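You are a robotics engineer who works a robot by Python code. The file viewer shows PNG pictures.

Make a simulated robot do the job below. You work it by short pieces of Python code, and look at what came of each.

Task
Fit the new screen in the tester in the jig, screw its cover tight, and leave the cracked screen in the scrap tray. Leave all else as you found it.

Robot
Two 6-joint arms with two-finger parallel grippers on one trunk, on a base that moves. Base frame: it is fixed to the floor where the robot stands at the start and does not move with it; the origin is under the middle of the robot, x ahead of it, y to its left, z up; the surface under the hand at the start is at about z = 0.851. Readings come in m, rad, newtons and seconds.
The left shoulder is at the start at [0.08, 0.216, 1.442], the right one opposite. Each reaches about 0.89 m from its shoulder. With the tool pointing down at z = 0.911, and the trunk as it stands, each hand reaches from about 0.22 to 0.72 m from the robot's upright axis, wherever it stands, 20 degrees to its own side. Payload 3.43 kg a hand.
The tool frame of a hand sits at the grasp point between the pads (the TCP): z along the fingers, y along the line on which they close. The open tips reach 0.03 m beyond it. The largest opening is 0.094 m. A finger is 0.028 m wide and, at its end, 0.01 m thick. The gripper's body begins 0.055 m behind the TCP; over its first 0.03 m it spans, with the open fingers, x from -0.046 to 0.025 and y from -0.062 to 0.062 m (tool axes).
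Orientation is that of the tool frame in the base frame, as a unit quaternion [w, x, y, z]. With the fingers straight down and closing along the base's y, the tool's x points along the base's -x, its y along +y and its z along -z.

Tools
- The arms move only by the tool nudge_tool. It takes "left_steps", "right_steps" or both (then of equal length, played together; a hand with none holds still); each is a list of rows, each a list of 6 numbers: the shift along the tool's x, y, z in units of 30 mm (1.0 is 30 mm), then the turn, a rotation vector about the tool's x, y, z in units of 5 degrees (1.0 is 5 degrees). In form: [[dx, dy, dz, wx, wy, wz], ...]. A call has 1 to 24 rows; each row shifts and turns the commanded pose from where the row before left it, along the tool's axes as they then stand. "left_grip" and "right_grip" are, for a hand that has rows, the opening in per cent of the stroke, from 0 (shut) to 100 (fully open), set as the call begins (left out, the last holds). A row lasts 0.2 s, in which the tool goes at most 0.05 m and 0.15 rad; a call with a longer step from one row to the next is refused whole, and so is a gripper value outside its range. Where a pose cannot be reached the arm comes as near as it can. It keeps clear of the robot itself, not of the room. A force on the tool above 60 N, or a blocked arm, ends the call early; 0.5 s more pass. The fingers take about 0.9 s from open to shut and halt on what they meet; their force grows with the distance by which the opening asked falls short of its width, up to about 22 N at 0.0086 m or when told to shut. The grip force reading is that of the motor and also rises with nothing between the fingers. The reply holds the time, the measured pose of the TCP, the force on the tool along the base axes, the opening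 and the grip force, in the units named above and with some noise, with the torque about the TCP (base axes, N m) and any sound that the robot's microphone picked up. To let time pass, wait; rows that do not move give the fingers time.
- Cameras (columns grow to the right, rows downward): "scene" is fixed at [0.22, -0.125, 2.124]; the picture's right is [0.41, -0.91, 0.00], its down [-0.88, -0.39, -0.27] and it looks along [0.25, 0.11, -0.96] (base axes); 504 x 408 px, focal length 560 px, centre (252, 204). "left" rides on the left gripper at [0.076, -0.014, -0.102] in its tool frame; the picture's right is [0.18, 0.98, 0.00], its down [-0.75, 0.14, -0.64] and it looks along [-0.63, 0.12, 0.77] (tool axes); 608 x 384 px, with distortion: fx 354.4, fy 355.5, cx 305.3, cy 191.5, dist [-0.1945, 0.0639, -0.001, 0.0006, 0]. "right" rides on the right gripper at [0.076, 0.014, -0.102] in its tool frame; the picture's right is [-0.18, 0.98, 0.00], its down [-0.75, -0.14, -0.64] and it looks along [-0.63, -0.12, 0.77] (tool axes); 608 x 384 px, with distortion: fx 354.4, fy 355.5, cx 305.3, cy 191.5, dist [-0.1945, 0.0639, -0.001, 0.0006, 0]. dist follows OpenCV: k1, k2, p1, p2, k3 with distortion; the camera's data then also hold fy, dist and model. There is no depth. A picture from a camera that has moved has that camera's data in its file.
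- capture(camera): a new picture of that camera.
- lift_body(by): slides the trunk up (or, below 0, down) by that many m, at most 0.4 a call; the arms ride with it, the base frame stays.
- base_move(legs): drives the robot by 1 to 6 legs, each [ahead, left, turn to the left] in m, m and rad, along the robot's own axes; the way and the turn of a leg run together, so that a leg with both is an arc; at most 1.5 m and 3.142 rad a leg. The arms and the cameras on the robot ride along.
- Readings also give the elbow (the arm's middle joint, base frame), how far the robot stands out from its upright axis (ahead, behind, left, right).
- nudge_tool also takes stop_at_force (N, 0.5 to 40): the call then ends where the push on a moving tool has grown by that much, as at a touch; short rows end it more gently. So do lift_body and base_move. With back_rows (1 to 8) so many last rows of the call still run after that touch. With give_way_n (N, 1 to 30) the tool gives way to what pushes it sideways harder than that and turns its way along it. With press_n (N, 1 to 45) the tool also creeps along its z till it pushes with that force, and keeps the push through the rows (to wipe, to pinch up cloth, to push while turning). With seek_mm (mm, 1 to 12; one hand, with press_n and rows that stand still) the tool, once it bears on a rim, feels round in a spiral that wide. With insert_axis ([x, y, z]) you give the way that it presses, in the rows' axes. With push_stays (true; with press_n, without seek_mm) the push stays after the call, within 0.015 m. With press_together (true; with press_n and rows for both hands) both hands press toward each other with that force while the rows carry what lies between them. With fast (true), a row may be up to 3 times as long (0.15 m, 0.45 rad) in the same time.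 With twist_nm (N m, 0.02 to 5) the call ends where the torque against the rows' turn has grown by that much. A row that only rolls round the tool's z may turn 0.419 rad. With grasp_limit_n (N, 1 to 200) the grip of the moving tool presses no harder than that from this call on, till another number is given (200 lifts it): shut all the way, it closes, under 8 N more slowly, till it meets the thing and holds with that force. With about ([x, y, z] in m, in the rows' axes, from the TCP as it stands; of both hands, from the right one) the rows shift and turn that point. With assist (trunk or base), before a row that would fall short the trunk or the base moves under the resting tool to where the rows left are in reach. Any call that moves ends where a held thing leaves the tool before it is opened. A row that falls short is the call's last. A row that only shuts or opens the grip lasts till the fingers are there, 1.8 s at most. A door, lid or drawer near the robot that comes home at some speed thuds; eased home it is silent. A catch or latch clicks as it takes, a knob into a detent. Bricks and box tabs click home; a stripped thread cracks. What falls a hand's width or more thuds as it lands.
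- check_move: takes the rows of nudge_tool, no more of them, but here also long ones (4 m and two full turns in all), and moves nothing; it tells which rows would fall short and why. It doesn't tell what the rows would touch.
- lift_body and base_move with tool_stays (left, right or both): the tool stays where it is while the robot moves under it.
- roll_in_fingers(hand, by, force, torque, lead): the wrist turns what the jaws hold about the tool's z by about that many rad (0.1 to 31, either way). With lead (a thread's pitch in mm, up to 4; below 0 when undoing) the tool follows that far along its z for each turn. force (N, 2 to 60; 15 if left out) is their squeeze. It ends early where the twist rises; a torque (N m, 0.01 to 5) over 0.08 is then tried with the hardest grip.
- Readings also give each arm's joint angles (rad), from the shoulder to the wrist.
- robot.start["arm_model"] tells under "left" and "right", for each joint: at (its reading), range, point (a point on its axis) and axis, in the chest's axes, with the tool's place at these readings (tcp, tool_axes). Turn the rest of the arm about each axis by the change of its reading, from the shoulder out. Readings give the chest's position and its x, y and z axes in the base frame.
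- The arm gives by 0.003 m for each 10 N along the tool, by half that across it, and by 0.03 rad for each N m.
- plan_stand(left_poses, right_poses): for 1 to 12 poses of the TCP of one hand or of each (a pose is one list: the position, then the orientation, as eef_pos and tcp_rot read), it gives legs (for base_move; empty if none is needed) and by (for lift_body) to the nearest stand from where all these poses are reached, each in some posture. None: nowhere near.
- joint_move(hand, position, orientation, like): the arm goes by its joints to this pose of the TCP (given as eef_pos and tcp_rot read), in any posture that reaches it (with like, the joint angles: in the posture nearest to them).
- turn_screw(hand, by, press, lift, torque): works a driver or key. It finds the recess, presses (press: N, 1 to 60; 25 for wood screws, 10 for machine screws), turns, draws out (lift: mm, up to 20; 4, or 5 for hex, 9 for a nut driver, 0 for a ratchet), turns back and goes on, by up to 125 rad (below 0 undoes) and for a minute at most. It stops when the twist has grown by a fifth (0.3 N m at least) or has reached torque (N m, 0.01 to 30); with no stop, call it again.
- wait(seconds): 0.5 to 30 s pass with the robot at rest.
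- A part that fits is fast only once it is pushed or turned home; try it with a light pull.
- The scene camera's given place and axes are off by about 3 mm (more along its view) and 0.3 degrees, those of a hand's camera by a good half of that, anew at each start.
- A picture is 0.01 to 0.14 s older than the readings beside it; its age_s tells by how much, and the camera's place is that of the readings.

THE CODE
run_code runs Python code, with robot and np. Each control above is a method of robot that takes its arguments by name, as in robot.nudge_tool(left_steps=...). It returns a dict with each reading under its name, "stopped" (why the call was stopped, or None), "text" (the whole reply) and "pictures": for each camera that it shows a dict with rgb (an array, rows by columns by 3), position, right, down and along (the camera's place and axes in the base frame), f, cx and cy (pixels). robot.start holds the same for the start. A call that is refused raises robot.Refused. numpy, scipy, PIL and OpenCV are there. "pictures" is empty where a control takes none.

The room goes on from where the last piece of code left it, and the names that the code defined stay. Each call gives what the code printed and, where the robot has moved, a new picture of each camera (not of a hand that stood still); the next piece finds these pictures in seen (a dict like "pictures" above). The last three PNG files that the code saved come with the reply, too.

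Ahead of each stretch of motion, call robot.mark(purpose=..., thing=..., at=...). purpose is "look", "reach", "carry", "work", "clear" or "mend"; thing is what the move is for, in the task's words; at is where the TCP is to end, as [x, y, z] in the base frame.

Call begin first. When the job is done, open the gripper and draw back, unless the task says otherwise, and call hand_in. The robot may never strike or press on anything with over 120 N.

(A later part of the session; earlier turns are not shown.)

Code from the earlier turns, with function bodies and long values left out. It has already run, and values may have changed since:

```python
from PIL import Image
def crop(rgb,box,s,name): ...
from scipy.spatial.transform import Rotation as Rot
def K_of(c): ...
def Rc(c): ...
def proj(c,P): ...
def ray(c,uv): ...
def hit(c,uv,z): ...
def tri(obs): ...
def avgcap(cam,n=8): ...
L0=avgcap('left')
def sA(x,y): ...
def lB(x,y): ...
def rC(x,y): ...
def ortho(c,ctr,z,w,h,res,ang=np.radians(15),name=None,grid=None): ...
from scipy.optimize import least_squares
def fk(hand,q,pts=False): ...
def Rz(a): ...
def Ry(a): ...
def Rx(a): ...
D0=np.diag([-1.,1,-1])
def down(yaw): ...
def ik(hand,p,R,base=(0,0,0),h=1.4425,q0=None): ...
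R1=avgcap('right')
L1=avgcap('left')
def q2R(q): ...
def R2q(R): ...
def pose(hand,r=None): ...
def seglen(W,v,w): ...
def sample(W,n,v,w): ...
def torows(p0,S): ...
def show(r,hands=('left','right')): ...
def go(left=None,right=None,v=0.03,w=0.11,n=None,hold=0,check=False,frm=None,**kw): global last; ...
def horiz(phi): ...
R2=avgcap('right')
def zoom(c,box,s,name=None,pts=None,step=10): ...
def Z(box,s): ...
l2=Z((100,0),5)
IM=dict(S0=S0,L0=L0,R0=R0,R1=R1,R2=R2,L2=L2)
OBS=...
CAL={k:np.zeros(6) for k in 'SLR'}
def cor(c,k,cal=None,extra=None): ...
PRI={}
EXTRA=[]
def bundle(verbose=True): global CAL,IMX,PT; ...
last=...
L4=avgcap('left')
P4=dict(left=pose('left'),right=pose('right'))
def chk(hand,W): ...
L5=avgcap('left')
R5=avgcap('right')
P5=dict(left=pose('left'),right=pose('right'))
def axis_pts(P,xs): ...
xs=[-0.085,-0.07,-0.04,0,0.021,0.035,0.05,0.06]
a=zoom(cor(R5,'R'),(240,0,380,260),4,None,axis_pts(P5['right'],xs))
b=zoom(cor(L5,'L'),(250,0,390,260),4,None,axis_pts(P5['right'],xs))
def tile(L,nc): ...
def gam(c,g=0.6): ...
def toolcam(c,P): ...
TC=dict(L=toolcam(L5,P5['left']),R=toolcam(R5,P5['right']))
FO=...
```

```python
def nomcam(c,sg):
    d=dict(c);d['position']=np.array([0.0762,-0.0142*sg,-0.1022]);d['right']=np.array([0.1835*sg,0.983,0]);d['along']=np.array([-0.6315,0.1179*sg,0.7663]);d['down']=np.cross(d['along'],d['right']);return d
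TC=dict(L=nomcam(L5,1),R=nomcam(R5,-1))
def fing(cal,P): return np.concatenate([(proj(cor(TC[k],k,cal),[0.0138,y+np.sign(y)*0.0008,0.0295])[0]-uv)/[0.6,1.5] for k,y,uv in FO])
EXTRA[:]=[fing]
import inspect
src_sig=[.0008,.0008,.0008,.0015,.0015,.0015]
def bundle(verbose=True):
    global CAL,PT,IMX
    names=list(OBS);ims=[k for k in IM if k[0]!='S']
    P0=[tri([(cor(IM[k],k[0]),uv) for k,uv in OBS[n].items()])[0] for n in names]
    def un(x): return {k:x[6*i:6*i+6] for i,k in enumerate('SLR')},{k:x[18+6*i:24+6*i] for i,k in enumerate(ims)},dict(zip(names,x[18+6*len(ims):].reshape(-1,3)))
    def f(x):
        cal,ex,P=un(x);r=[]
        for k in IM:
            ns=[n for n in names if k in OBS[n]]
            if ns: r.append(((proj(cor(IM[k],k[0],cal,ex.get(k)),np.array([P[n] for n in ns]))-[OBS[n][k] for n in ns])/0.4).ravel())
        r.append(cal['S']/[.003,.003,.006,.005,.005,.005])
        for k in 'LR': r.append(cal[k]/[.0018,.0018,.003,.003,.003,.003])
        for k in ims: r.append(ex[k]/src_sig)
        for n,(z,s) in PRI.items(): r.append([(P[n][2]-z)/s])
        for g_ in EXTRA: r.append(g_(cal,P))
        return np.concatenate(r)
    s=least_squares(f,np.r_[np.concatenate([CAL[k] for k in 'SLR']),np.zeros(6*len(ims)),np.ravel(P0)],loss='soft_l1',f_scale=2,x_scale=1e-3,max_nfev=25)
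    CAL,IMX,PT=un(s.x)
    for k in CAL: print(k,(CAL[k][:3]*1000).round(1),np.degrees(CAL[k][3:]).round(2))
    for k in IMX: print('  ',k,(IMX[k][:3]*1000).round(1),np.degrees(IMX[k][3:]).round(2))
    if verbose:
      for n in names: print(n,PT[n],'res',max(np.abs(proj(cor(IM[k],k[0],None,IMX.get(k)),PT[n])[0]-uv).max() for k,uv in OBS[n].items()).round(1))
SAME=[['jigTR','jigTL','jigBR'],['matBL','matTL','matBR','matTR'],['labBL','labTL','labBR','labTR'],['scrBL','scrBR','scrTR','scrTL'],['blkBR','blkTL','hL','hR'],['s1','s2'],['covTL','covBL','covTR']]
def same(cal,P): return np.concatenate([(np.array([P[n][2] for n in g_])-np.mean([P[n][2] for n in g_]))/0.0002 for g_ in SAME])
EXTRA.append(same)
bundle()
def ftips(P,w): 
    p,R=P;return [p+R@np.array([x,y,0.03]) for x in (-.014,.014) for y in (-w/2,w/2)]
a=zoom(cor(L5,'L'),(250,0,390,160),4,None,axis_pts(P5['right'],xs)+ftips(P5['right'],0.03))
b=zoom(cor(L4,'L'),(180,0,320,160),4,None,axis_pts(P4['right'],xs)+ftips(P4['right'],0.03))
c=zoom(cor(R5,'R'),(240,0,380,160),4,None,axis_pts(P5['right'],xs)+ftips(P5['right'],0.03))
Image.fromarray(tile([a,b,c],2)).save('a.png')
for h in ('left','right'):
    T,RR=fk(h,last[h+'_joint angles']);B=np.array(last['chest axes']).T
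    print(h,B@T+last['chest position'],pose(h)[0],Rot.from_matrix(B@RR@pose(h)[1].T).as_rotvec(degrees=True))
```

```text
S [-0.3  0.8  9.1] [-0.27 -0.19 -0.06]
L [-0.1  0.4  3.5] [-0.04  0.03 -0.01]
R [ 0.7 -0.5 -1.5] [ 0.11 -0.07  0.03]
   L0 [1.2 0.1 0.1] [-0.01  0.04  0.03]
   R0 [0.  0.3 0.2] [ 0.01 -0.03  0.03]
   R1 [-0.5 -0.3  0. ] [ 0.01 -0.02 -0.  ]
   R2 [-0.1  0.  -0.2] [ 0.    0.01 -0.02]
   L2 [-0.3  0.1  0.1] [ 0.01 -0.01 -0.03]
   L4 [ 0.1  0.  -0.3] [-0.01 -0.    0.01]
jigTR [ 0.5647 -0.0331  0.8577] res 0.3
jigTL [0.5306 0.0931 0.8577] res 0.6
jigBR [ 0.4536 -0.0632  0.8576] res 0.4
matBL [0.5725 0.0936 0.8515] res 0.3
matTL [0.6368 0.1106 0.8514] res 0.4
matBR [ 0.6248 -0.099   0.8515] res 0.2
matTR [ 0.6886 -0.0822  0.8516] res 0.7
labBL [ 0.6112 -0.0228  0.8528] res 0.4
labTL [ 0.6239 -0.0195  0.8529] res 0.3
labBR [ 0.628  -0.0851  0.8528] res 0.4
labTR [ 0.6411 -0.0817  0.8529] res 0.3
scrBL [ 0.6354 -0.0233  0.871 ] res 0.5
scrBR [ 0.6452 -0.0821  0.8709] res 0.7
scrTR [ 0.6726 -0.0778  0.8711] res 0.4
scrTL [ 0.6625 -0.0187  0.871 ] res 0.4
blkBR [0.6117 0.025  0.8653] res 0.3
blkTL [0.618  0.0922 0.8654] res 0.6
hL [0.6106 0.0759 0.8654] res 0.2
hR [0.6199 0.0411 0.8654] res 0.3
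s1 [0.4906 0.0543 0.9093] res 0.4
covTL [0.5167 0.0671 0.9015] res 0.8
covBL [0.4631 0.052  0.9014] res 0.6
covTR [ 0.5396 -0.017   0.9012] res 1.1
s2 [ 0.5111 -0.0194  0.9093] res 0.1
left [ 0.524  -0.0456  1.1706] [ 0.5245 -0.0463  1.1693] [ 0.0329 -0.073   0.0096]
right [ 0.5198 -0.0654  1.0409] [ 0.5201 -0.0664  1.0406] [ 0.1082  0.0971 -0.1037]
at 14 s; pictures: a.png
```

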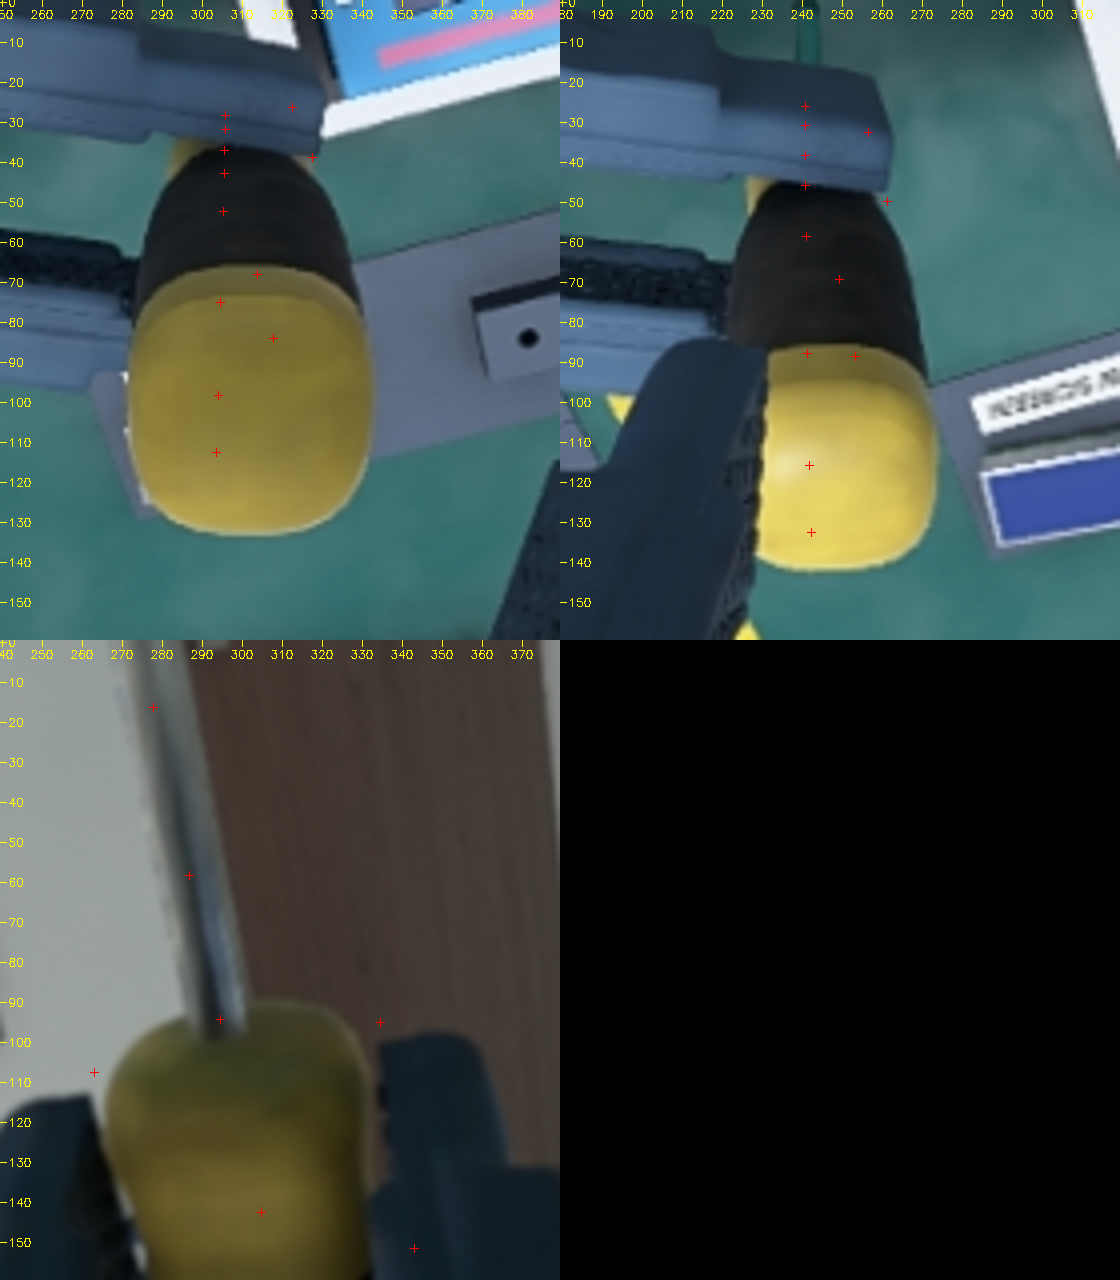

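```python
ax=axis_pts(P5['right'],[-0.05])[0]+0.0035*down(-12)[:,1];print(ax)
robot.mark(purpose="reach",thing="screwdriver",at=[ax[0],ax[1],1.09])
go(left=((ax[0],ax[1],1.09),down(-12)),v=0.02)
if last['stopped'] is None and np.linalg.norm(last['left_force'])<4:
    last=robot.nudge_tool(left_steps=[[0]*6],left_grip=0);show(last)
HOP=dict(left=pose('left'),right=pose('right'))
```

```text
[ 0.525  -0.0435  1.0892]
t 16.0 stopped: None
left [ 0.5241 -0.0425  1.0907] x [-0.978  0.211  0.001] z [ 0.001  0.006 -1.   ] F [-0.8, 1.0, -0.5] T [0.02, 0.0, 0.02] w 0.0621 gf 0.1
  > left joints allow a turn about the tool's z of: [3.142, -2.618]
  err left [-0.9  1.   0.7] [ 0.34 -0.04 -0.17]
t 17.4 stopped: None
left [ 0.5252 -0.044   1.0909] x [-0.98   0.197  0.002] z [-0.002  0.004 -1.   ] F [2.0, -1.5, 0.4] T [0.0, 0.02, 0.29] w 0.0303 gf 22.2
right [ 0.5201 -0.0664  1.0407] x [-0.018 -0.074 -0.997] z [ 0.208  0.975 -0.077] F [-0.6, 1.6, -1.0] T [-0.04, -0.06, -0.26] w 0.0284 gf 21.9
  > left joints allow a turn about the tool's z of: [3.142, -2.618]
at 17 s; pictures: scene, left
```

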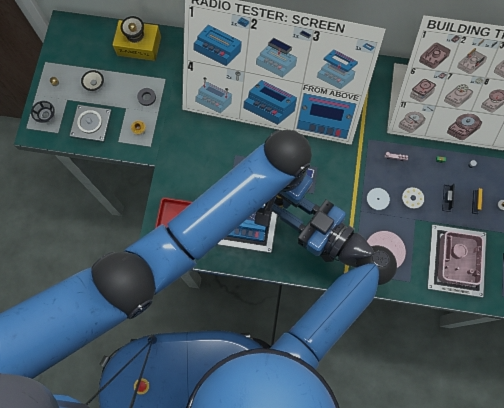

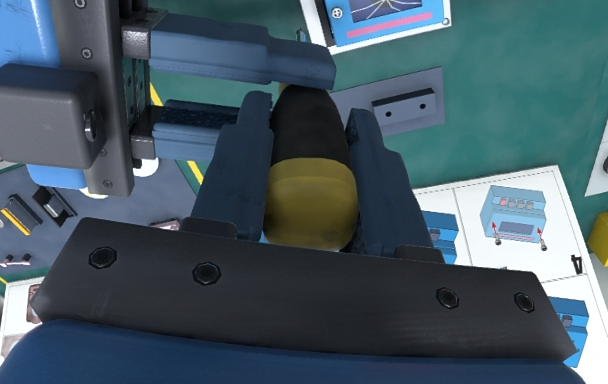

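```python
RW=Rz(85)@Ry(-30)@D0;pW=np.array([0.497,-0.105,0.95])
pr,Rr=pose('right')
Wr=[(pr-0.055*Rz(78)[:,0],Rr),(pW,RW)]
t=chk('right',Wr);print(t)
assert t.startswith('every')
robot.mark(purpose="clear",thing="screwdriver",at=list(pW))
last=robot.nudge_tool(right_steps=[[0]*6],right_grip=70);show(last)
go(right=Wr,left=[(pose('left')[0]+[0,0,0.007],down(-12)),((0.511,-0.0194,1.098),down(-12))])
```

```text
every row is in reach
t 18.6 stopped: None
left [ 0.525  -0.0437  1.0906] x [-0.978  0.207  0.   ] z [ 0.     0.004 -1.   ] F [0.7, 0.2, -0.3] T [0.02, -0.01, 0.03] w 0.0302 gf 22.1
right [ 0.5199 -0.0662  1.0406] x [-0.018 -0.075 -0.997] z [ 0.204  0.976 -0.077] F [0.2, 0.3, 0.1] T [-0.01, 0.0, 0.03] w 0.0653 gf 0.0
  > right joints allow a turn about the tool's z of: [4.712, -1.222]
t 21.5 stopped: None
left [ 0.512  -0.02    1.0969] x [-0.978  0.207 -0.004] z [ 0.004 -0.    -1.   ] F [-0.1, 0.1, -1.1] T [0.0, 0.03, 0.02] w 0.0302 gf 21.7
right [ 0.4982 -0.1051  0.9487] x [-0.08  -0.864 -0.497] z [ 0.046  0.495 -0.868] F [0.0, -0.7, 0.8] T [-0.03, -0.01, -0.02] w 0.0653 gf 0.0
  > left joints allow a turn about the tool's z of: [3.142, -2.793]
  > right joints allow a turn about the tool's z of: [4.538, -1.396]
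  err left [ 1.  -0.6 -1.1] [-0.02 -0.23  0.07]
  err right [ 1.2 -0.1 -1.3] [-0.22  0.   -0.29]
at 22 s; pictures: scene, right, left
```

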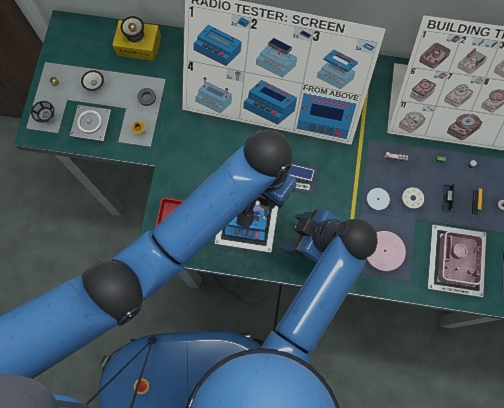

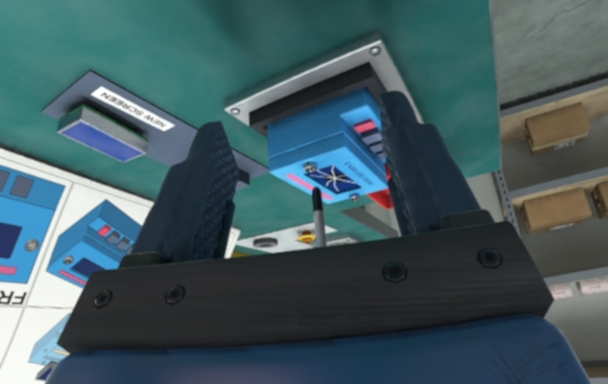

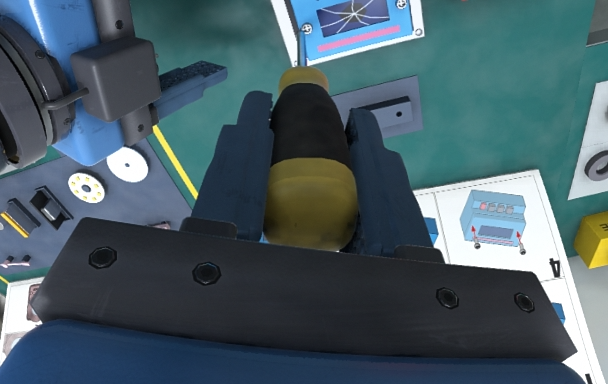

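```python
L6=avgcap('left');R6=avgcap('right');P6=dict(left=pose('left'),right=pose('right'))
zoom(L6,(270,0,430,80),8,'a.png')
zoom(R6,(255,90,400,225),8,'b.png')
zoom(R6,(30,20,400,170),4,'c.png',step=20)
```

```text
at 22 s; pictures: a.png, b.png, c.png
```

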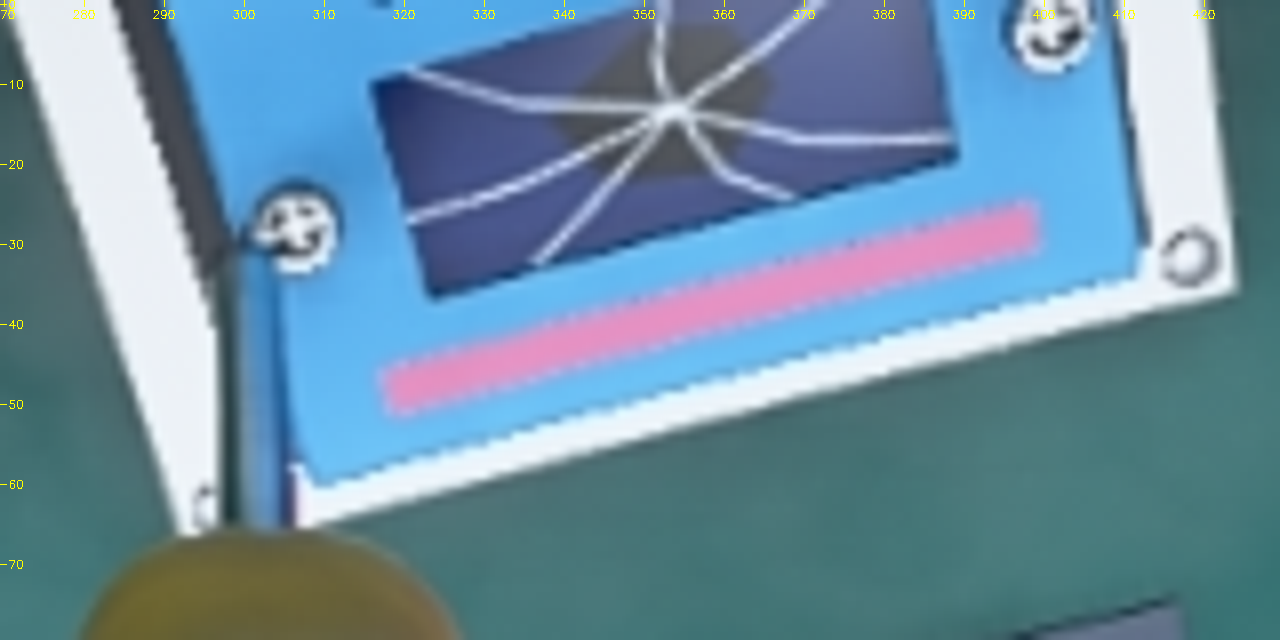

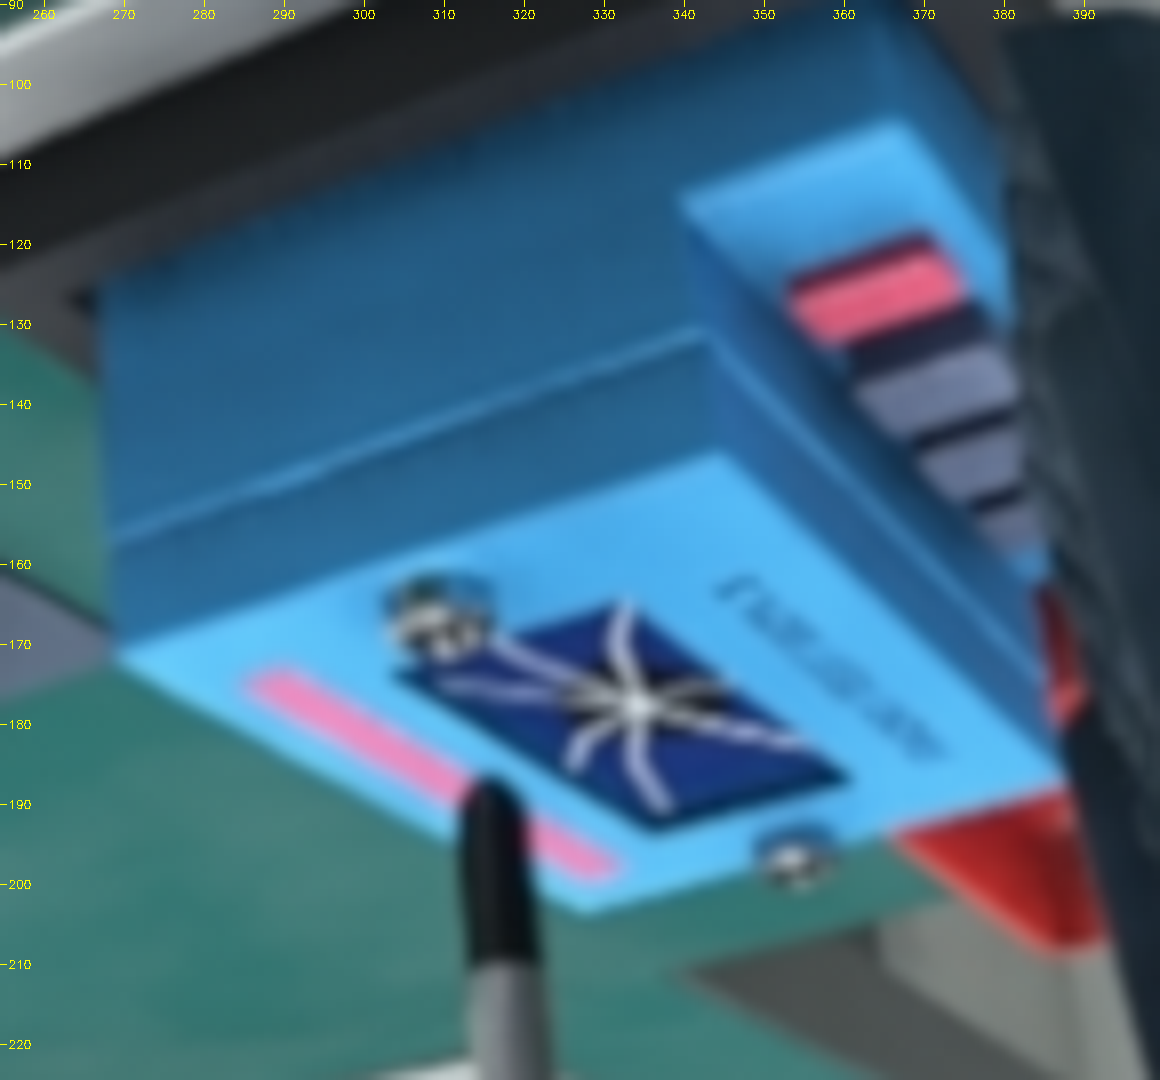

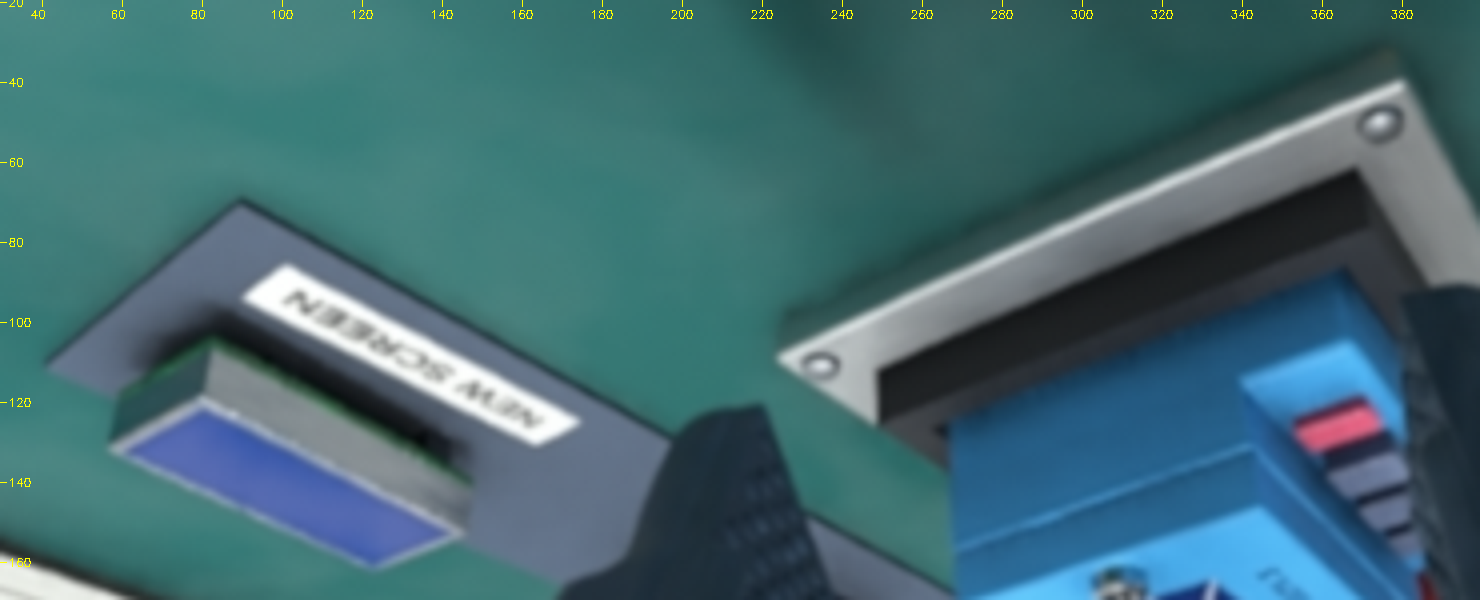

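```python
l6=Z((270,0),8);r6=Z((255,90),8);r6c=Z((30,20),4);IM['L6']=L6;IM['R6']=R6
def add(k,fn,**kw):
    for n,uv in kw.items(): OBS.setdefault(n,{})[k]=fn(*uv)
add('L6',l6,s2=(296,232),s1=(1051,33),covTR=(310,490),covTL=(1141,276),jigTL=(1240,293),crack=(673,112),winTR=(431,302),winTL=(960,158))
add('R6',r6,s2=(442,632),s1=(797,868),covTR=(108,657),covTL=(585,917),covBR=(720,452),crack=(638,706),winTR=(386,675),winTL=(657,838),winBL=(857,782),seamBR=(703,333))
add('L2',l2,winBL=(521,449),winTL=(614,549),crack=(466,579))
del OBS['seamBR'],OBS['covBR'],OBS['covTR']['S0']
add('R6',r6c,jigTR=(775,357),jigBR=(1405,80),matBR=(242,202),matTR=(46,367),labBR=(287,263),labTR=(240,299),labBL=(582,422),labTL=(539,447),scrBR=(203,395),scrTR=(107,448),scrTL=(375,569),scrBL=(467,532))
bundle()
def cc(k): return cor(IM[k],k[0],None,IMX.get(k))
tipw,res=tri([(cc('L6'),l6(251,243)),(cc('R6'),r6(491,775))]);print('tip',tipw,res)
p,R=P6['left'];print('tip tool',R.T@(tipw-p),'d',PT['s2']-tipw)
print('covBR',hit(cc('R6'),r6(720,452),PT['covTR'][2]))
```

```text
S [-0.   0.9  8.6] [-0.27 -0.19 -0.05]
L [-0.2  0.7  3.6] [ 0.05  0.08 -0.02]
R [ 0.9 -0.4 -1.4] [ 0.14 -0.1  -0.03]
   L0 [1.  0.2 0.3] [-0.02  0.05  0.04]
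   R0 [0.  0.5 0.3] [-0.   -0.02  0.03]
   R1 [-0.5 -0.3  0.1] [ 0.01 -0.02  0.01]
   R2 [-0.1  0.   0.2] [ 0.   -0.02 -0.  ]
   L2 [-0.6  0.5  0.2] [ 0.01 -0.02 -0.03]
   L4 [-0.   0.4 -0.3] [-0.02 -0.03  0.02]
   L6 [ 0.5 -0.7 -0.1] [ 0.03  0.05 -0.03]
   R6 [ 0.6  0.1 -0.2] [ 0.01  0.03 -0.05]
jigTR [ 0.565  -0.0335  0.8572] res 0.4
jigTL [0.5307 0.093  0.8574] res 0.7
jigBR [ 0.4537 -0.0635  0.8574] res 0.4
matBL [0.5725 0.0935 0.8514] res 0.3
matTL [0.6369 0.1106 0.8514] res 0.4
matBR [ 0.6248 -0.0991  0.8514] res 0.2
matTR [ 0.6887 -0.0822  0.8516] res 0.6
labBL [ 0.6115 -0.023   0.8524] res 0.4
labTL [ 0.6241 -0.0196  0.8525] res 0.3
labBR [ 0.6282 -0.0853  0.8523] res 0.4
labTR [ 0.6414 -0.0819  0.8525] res 0.3
scrBL [ 0.6358 -0.0236  0.8705] res 0.6
scrBR [ 0.6454 -0.0822  0.8705] res 0.8
scrTR [ 0.6727 -0.0778  0.8707] res 0.4
scrTL [ 0.6628 -0.0189  0.8705] res 0.5
blkBR [0.6118 0.0249 0.8653] res 0.3
blkTL [0.618  0.0922 0.8654] res 0.6
hL [0.6106 0.0758 0.8654] res 0.2
hR [0.6199 0.041  0.8654] res 0.2
s1 [0.4914 0.0537 0.908 ] res 0.4
covTL [0.5161 0.0671 0.9041] res 0.7
covBL [0.4627 0.0526 0.904 ] res 0.2
covTR [ 0.5395 -0.0177  0.9038] res 2.5
s2 [ 0.5113 -0.0193  0.908 ] res 0.2
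crack [0.5012 0.0184 0.9017] res 0.2
winTR [ 0.5192 -0.0057  0.9048] res 0.1
winTL [0.5045 0.0465 0.9048] res 0.4
winBL [0.4833 0.0402 0.9047] res 0.1
tip [ 0.508  -0.0234  0.9226] [array([ 0. , -0.4]), array([-0.4,  0.2])]
tip tool [ 0.0039 -0.0042  0.1743] d [ 0.0032  0.0041 -0.0146]
covBR [ 0.4861 -0.0323  0.9038]
at 22 s; pictures: none, as the robot has not moved
```

```python
TIP=R.T@(tipw-p)
def rel(hand,d,rot=(0,0,0),n=None,v=0.02,hold=0,**kw):
    global last
    p,R=pose(hand);d=np.array(d,float);R1_=Rot.from_rotvec(rot,degrees=True).as_matrix()@R
    W=[(p,R),(p+d,R1_)]
    if n is None: n=min(24,int(np.ceil(seglen(W,v,0.11).sum()+0.9)))
    last=robot.nudge_tool(**{hand+'_steps':torows(W[0],sample(W,n,v,0.11))+[[0.]*6]*hold},**kw);show(last,(hand,));return last
robot.mark(purpose="reach",thing="right cover screw",at=list(PT['s2']+[0.003,0.004,0.18]))
rel('left',(0.0032,0.0041,-0.0092))
L7=avgcap('left');R7=avgcap('right')
Image.fromarray(tile([zoom(L7,(280,0,340,60),10),zoom(R7,(280,145,340,205),10)],2)).save('a.png')
```

```text
t 22.3 stopped: None
left [ 0.5147 -0.0148  1.0885] x [-0.978  0.207 -0.004] z [ 0.004 -0.    -1.   ] F [-0.8, 0.2, -0.4] T [0.02, 0.01, -0.01] w 0.0302 gf 22.2
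  > left joints allow a turn about the tool's z of: [3.142, -2.793]
at 22 s; pictures: scene, left, a.png
```

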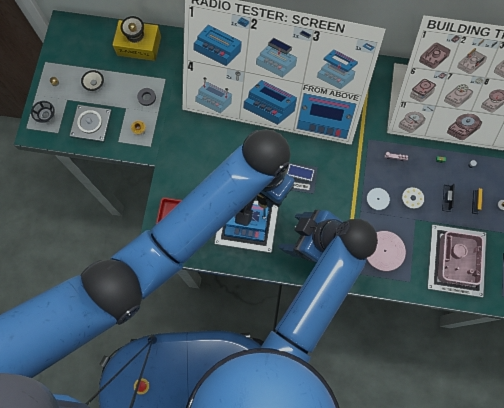

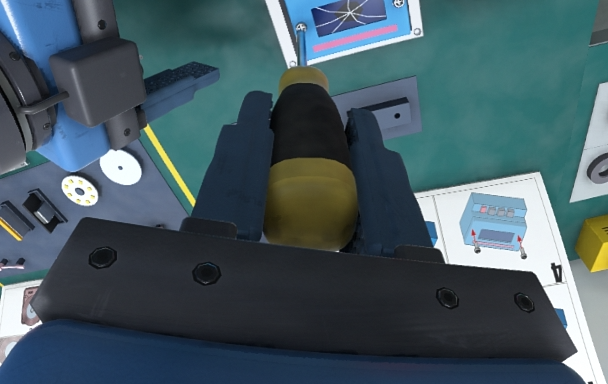

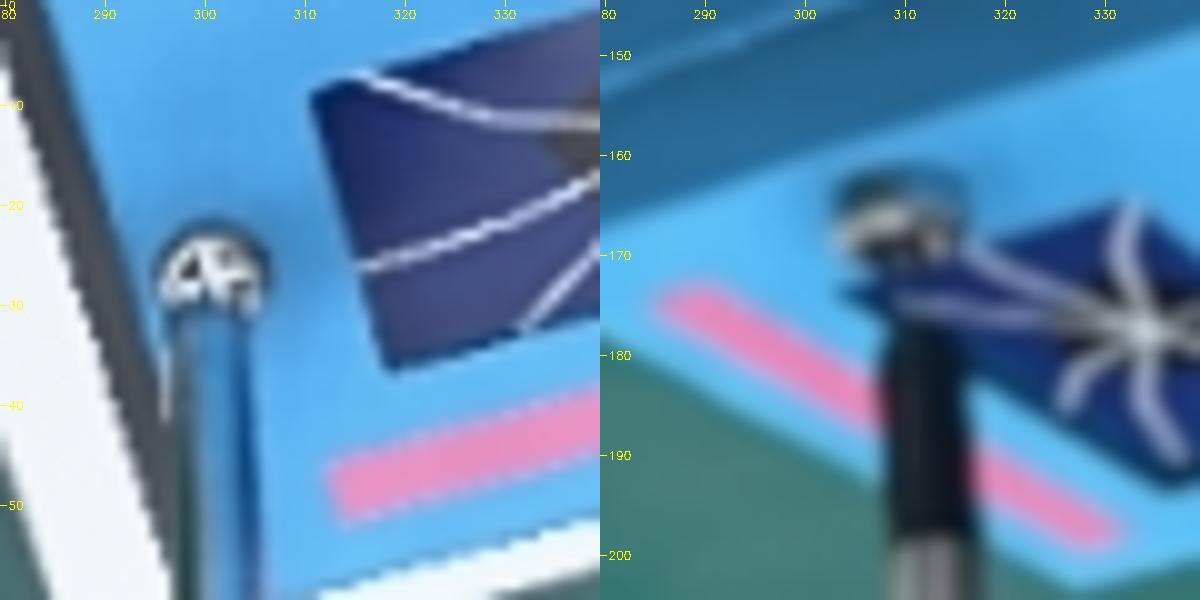

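```python
A2=pose('left')
robot.mark(purpose="work",thing="right cover screw",at=list(A2[0]))
last=robot.turn_screw(hand='left',by=-40,press=10,lift=4);show(last);print(last['text'])
L8=avgcap('left');R8=avgcap('right')
Image.fromarray(tile([zoom(L8,(280,0,340,60),10),zoom(R8,(280,145,340,205),10)],2)).save('a.png')
```

```text
t 83.9 stopped: None
left [ 0.5111 -0.0169  1.0866] x [ 0.069 -0.997 -0.02 ] z [-0.015  0.019 -1.   ] F [0.4, 0.6, -1.5] T [-0.02, 0.02, 0.01] w 0.0301 gf 21.6
right [ 0.4984 -0.1055  0.9491] x [-0.079 -0.863 -0.499] z [ 0.043  0.497 -0.866] F [0.1, 0.2, 0.0] T [-0.03, 0.0, -0.01] w 0.0653 gf 0.1
  > turned: -14.486
time_s: 83.9
left_eef_pos: [0.5111, -0.0169, 1.0866]
left_tcp_rot: [-0.002, 0.731, -0.682, -0.012]
left_force: [0.4, 0.6, -1.5]
left_wrist_torque: [-0.02, 0.02, 0.01]
left_gripper_width: 0.0301
left_finger_force: 21.6
left_joint angles: [-0.906, 0.763, 0.0, 1.009, -0.012, -1.794, 2.07]
left_elbow: [0.2239, 0.1127, 1.2647]
right_eef_pos: [0.4984, -0.1055, 0.9491]
right_tcp_rot: [0.19, -0.651, 0.713, 0.175]
right_force: [0.1, 0.2, 0.0]
right_wrist_torque: [-0.03, 0.0, -0.01]
right_gripper_width: 0.0653
right_finger_force: 0.1
right_joint angles: [0.635, -0.093, 0.0, 1.751, 0.524, -1.681, -1.588]
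right_elbow: [0.173, -0.1559, 1.1375]
trunk travel left (down, up): [-0.833, 0.007]
robot x, y, heading: [0.0009, 0.0035, 0.473]
stands out: [0.501, 0.386, 0.365, 0.472]
chest position: [0.0003, 0.0009, 1.5019]
chest axes: [[0.8897, 0.4566, -0.0004], [-0.4566, 0.8897, 0.0003], [0.0005, -0.0001, 1.0]]
turned: -14.486
at 84 s; pictures: scene, left, a.png
```

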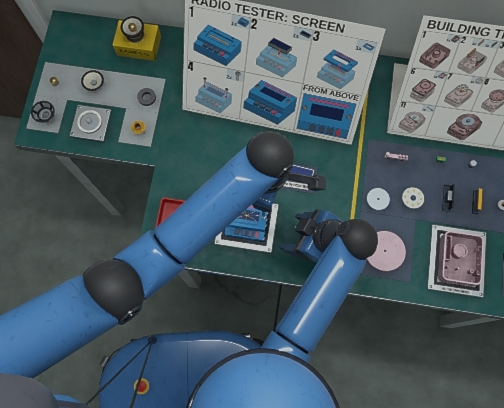

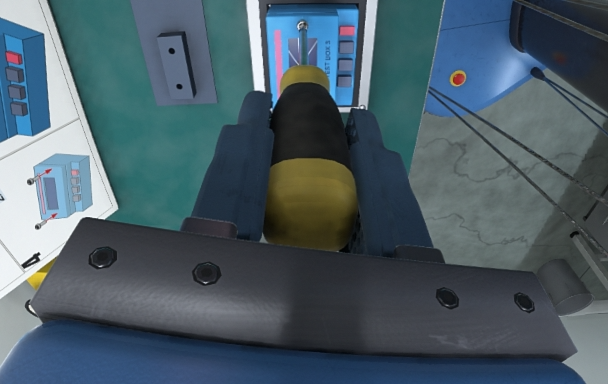

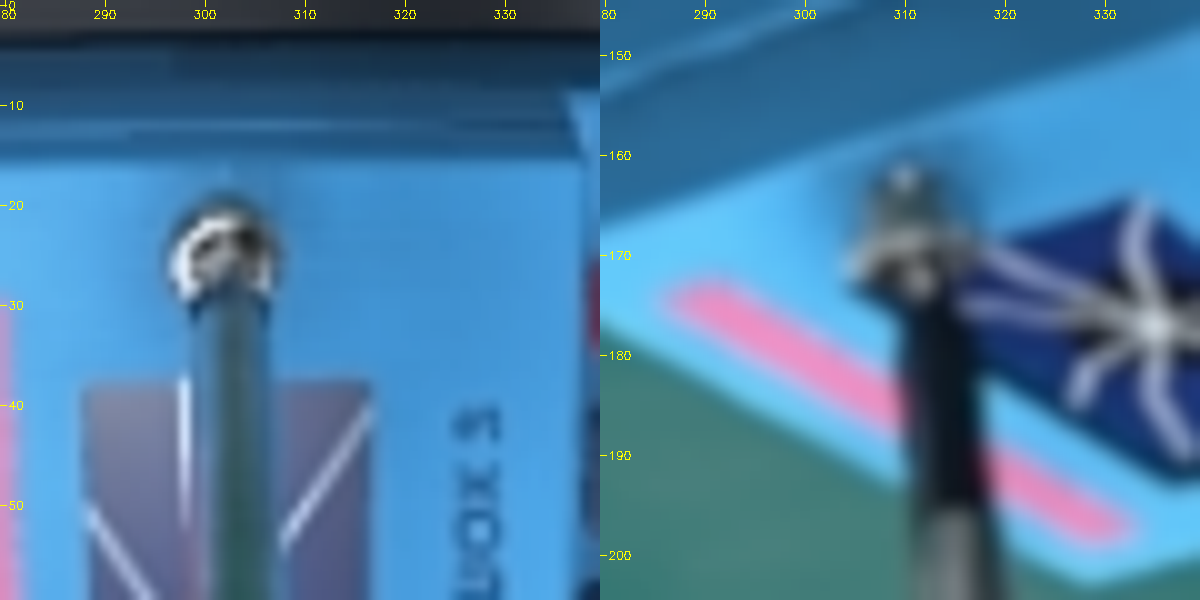

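```python
p,R=pose('left')
TIP2=R.T@(PT['s2']+[-0.0005,0,0]-p);TIP2[2]=TIP[2];print(TIP2)
Rt=down(-12);tp=PT['s1']+[0,0,0.006]
W=[(p+[0,0,0.01],R),(tp+[0,0,0.006]-Rt@TIP2,Rt),(tp-Rt@TIP2,Rt)]
t=chk('left',W);print(t);assert t.startswith('every')
robot.mark(purpose="reach",thing="left cover screw",at=list(W[-1][0]))
rows=torows((p,R),[W[0]]+sample([W[0],W[1]],15,0.03,0.13)+[W[2]])
last=robot.nudge_tool(left_steps=rows);show(last,('left',));print(pose('left')[0]-W[-1][0])
L9=avgcap('left');R9=avgcap('right')
Image.fromarray(tile([zoom(L9,(280,0,340,60),10),zoom(R9,(325,175,385,235),10)],2)).save('a.png')
```

```text
[ 0.006  -0.0019  0.1743]
every row is in reach
t 87.6 stopped: None
left [0.4975 0.0527 1.0884] x [-0.977  0.213  0.002] z [-0.002  0.002 -1.   ] F [0.0, 0.5, -0.6] T [-0.02, -0.01, -0.02] w 0.0301 gf 22.3
  > left joints allow a turn about the tool's z of: [2.967, -2.793]
[-0.0001 -0.0016  0.0001]
at 88 s; pictures: scene, left, a.png
```

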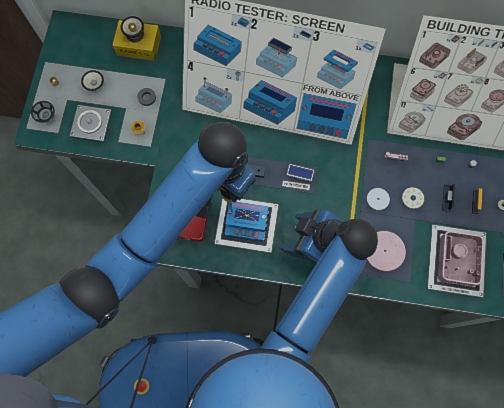

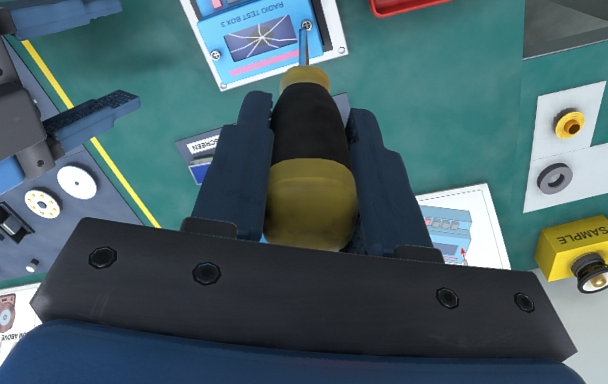

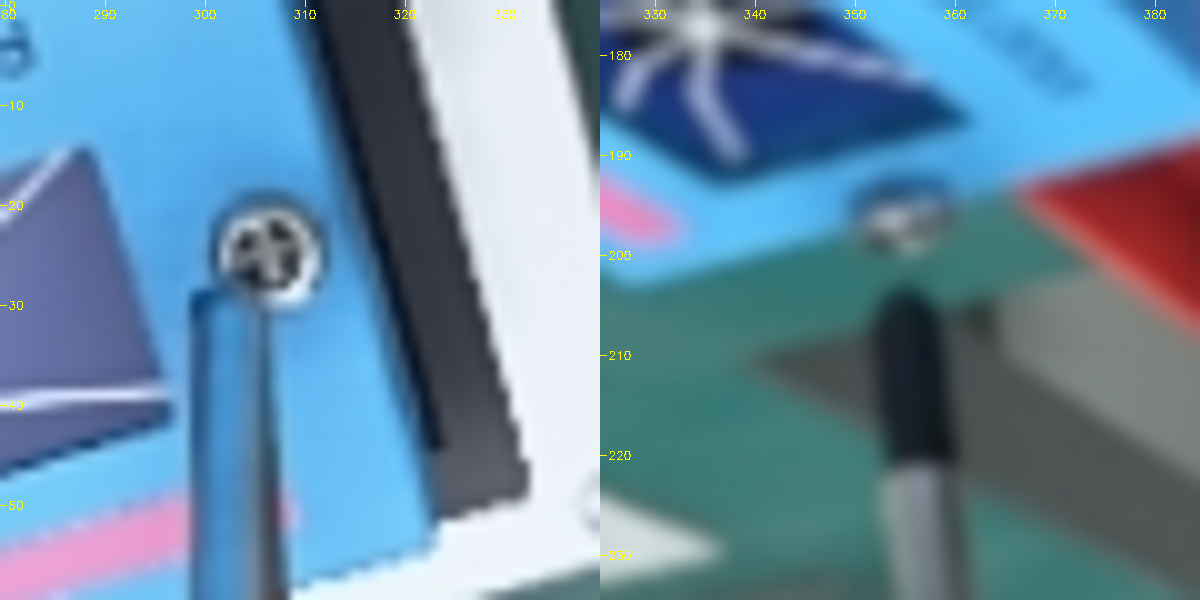

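```python
cl,cr=cor(L9,'L'),cor(R9,'R')
t_,e1=tri([(cl,(302.2,27.5)),(cr,(355.2,202.8))]);s_,e2=tri([(cl,(306.3,25.0)),(cr,(355.0,197.3))]);print(t_,e1,s_,e2,s_-t_)
d=s_-t_;d[2]=0
assert np.linalg.norm(d)<0.005
rel('left',d)
A1=pose('left')
robot.mark(purpose="work",thing="left cover screw",at=list(A1[0]))
last=robot.turn_screw(hand='left',by=-14,press=10,lift=4);show(last)
L10=avgcap('left');R10=avgcap('right')
Image.fromarray(tile([zoom(L10,(280,0,340,60),10),zoom(R10,(325,175,385,235),10),zoom(R10,(280,145,340,205),10)],2)).save('a.png')
```

```text
[0.4919 0.0506 0.9134] [array([-0. , -0.1]), array([-0.1,  0. ])] [0.4916 0.0537 0.9077] [array([-0., -0.]), array([-0.,  0.])] [-0.0003  0.0031 -0.0057]
t 88.5 stopped: None
left [0.4967 0.0569 1.089 ] x [-0.978  0.211  0.   ] z [ 0.     0.002 -1.   ] F [-0.4, 0.3, -1.2] T [0.03, 0.0, -0.01] w 0.0301 gf 22.3
  > left joints allow a turn about the tool's z of: [2.967, -2.793]
t 149.5 stopped: None
left [0.4902 0.0534 1.0834] x [-0.833  0.552 -0.033] z [ 0.036 -0.007 -0.999] F [0.9, 0.0, -0.6] T [0.02, -0.09, 0.0] w 0.0301 gf 21.9
right [ 0.4984 -0.1054  0.9491] x [-0.079 -0.863 -0.499] z [ 0.043  0.497 -0.866] F [-0.2, 0.0, 0.3] T [0.01, -0.02, -0.01] w 0.0653 gf 0.1
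  > turned: -13.98
at 150 s; pictures: scene, left, a.png
```

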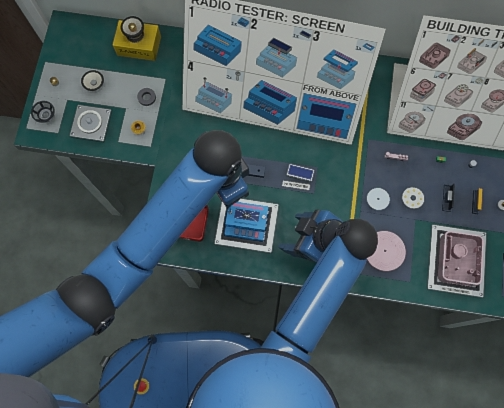

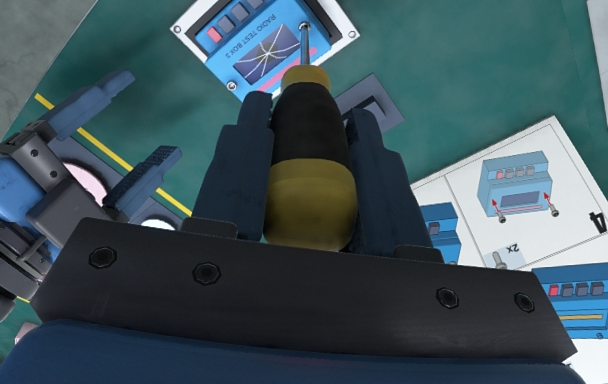

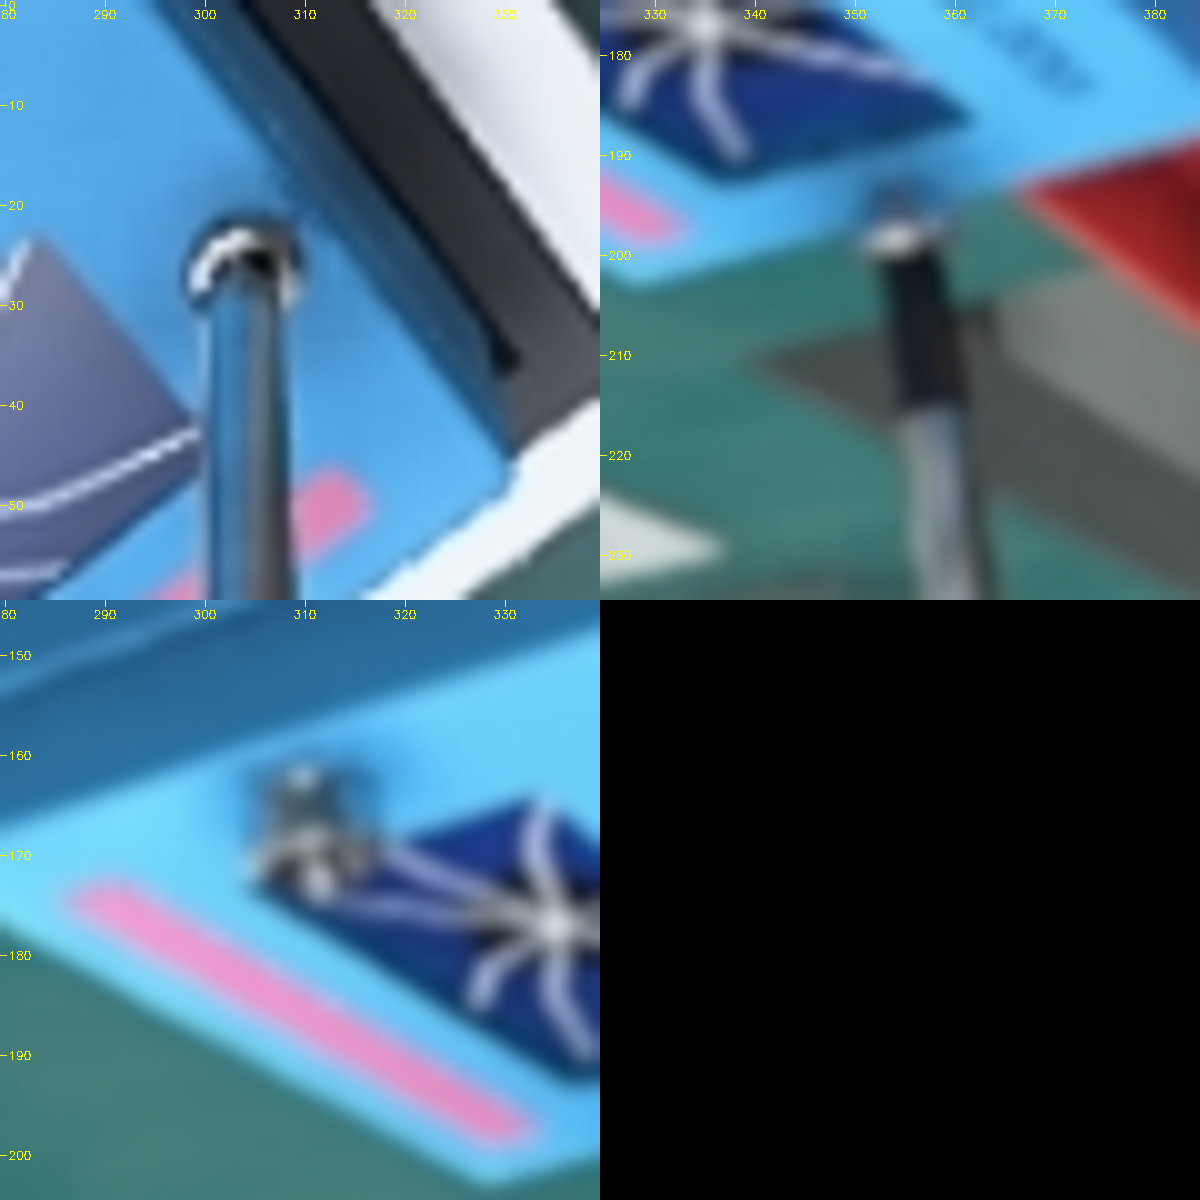

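```python
p,R=pose('left');PARK=(np.array([0.53,0.29,1.10]),down(-25))
s2=PT['s2']+[-0.0005,-0.0003,0];s1=PT['s1']+[-0.0005,-0.0003,0]
Wl=[(p+[0,0,0.025],R),PARK];Wr=[((0.503,-0.075,0.965),Rz(58)@Ry(-18)@D0),((s2[0],s2[1],0.952),down(15))]
for h,W in (('left',Wl),('right',Wr)):
    t=chk(h,W);print(t)
robot.mark(purpose="clear",thing="screwdriver",at=list(PARK[0]))
rows=torows((p,R),[(p+[0,0,0.006],R),(p+[0,0,0.018],R)]+sample([(p+[0,0,0.025],R),PARK],9,0.03,0.13))
last=robot.nudge_tool(left_steps=rows);show(last,('left',))
t=chk('right',Wr);assert t.startswith('every'),t
robot.mark(purpose="reach",thing="right cover screw",at=[s2[0],s2[1],0.936])
go(right=Wr,right_grip=22)
L11=avgcap('left');R11=avgcap('right');P11=pose('right')
p,R=P11
zoom(cor(R11,'R'),(230,0,540,170),4,'a.png',[[p[0],p[1],0.9098],[s2[0],s2[1],0.9098],[s1[0],s1[1],0.9098]],step=20)
```

```text
every row is in reach
right hand would fall short: row 2 (row 2: the arm would meet the other arm; short by 0.011 m and 0.157 rad; no clear posture reaches the last pose from here; it does with the base 0.1 m ahead and 0.0 to the left; it does with the tool turned by [0.122, 0.227, 0.0] rad about the base axes; with assist the robot looks for a place from which the rows are in reach)
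t 152.3 stopped: None
left [0.5298 0.2921 1.0999] x [-0.905  0.425  0.002] z [-0.002  0.002 -1.   ] F [0.0, 0.3, -0.3] T [0.0, 0.0, 0.02] w 0.0301 gf 22.3
  > left joints allow a turn about the tool's z of: [2.443, -3.491]
t 155.4 stopped: None
right [ 0.5092 -0.0192  0.9533] x [-0.966 -0.26  -0.006] z [ 0.006 -0.001 -1.   ] F [0.3, -1.0, -0.1] T [0.0, 0.02, 0.01] w 0.021 gf 0.0
  > right joints allow a turn about the tool's z of: [2.793, -2.967]
  err right [-1.6  0.4  1.3] [-0.07 -0.36  0.06]
at 155 s; pictures: scene, right, left, a.png
```

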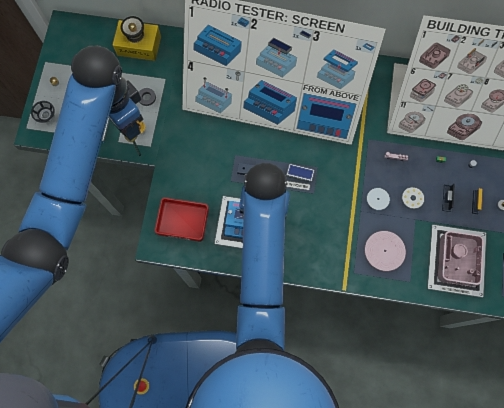

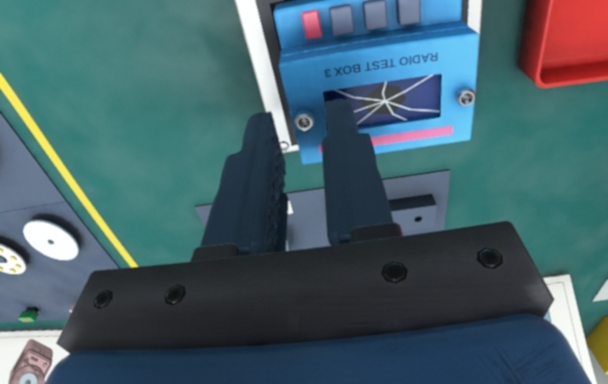

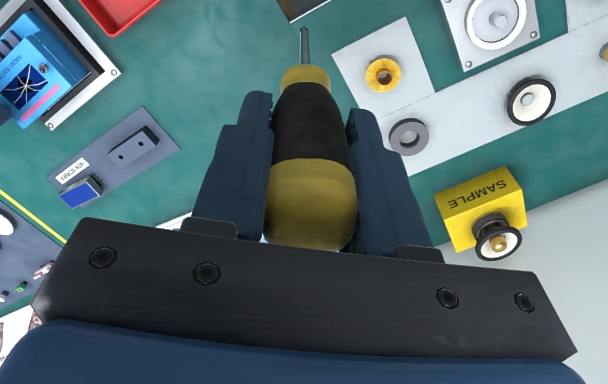

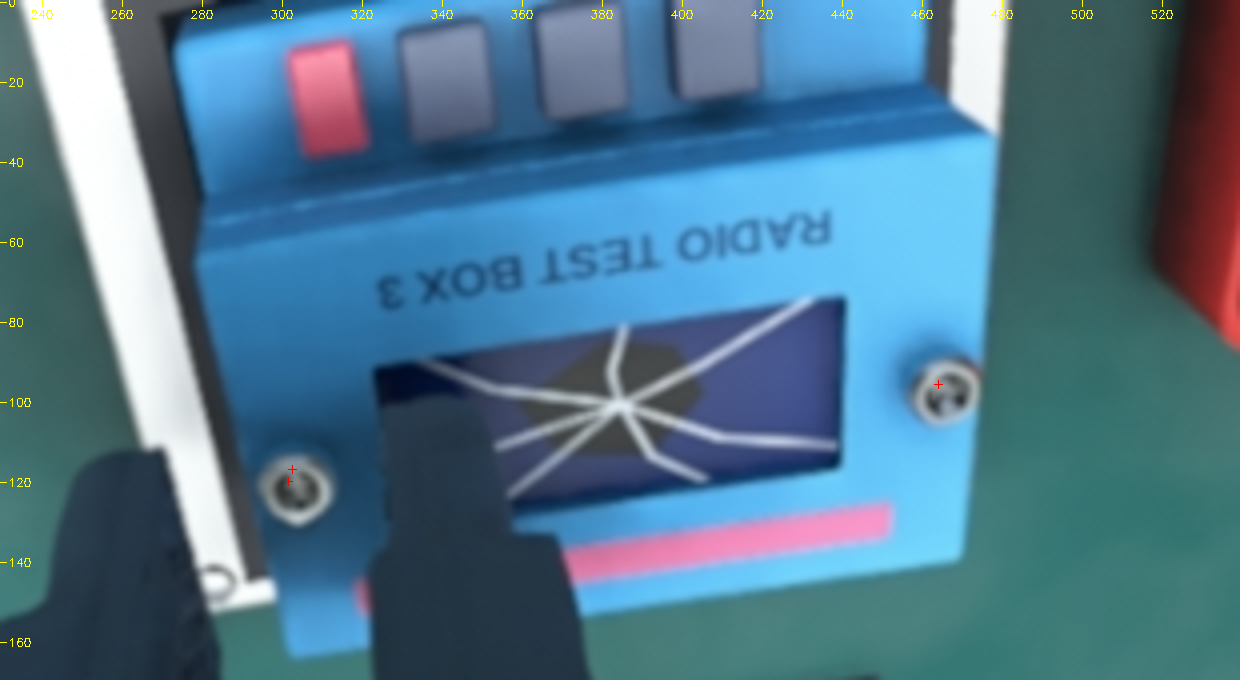

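```python
Image.fromarray(tile([zoom(gam(R1),(180,145,240,205),8),zoom(gam(R1),(390,120,450,180),8),zoom(gam(L1),(160,120,220,180),8),zoom(gam(L1),(380,145,440,205),8)],2)).save('a.png')
zoom(R11,(270,20,490,175),6,'b.png')
```

```text
at 155 s; pictures: a.png, b.png
```

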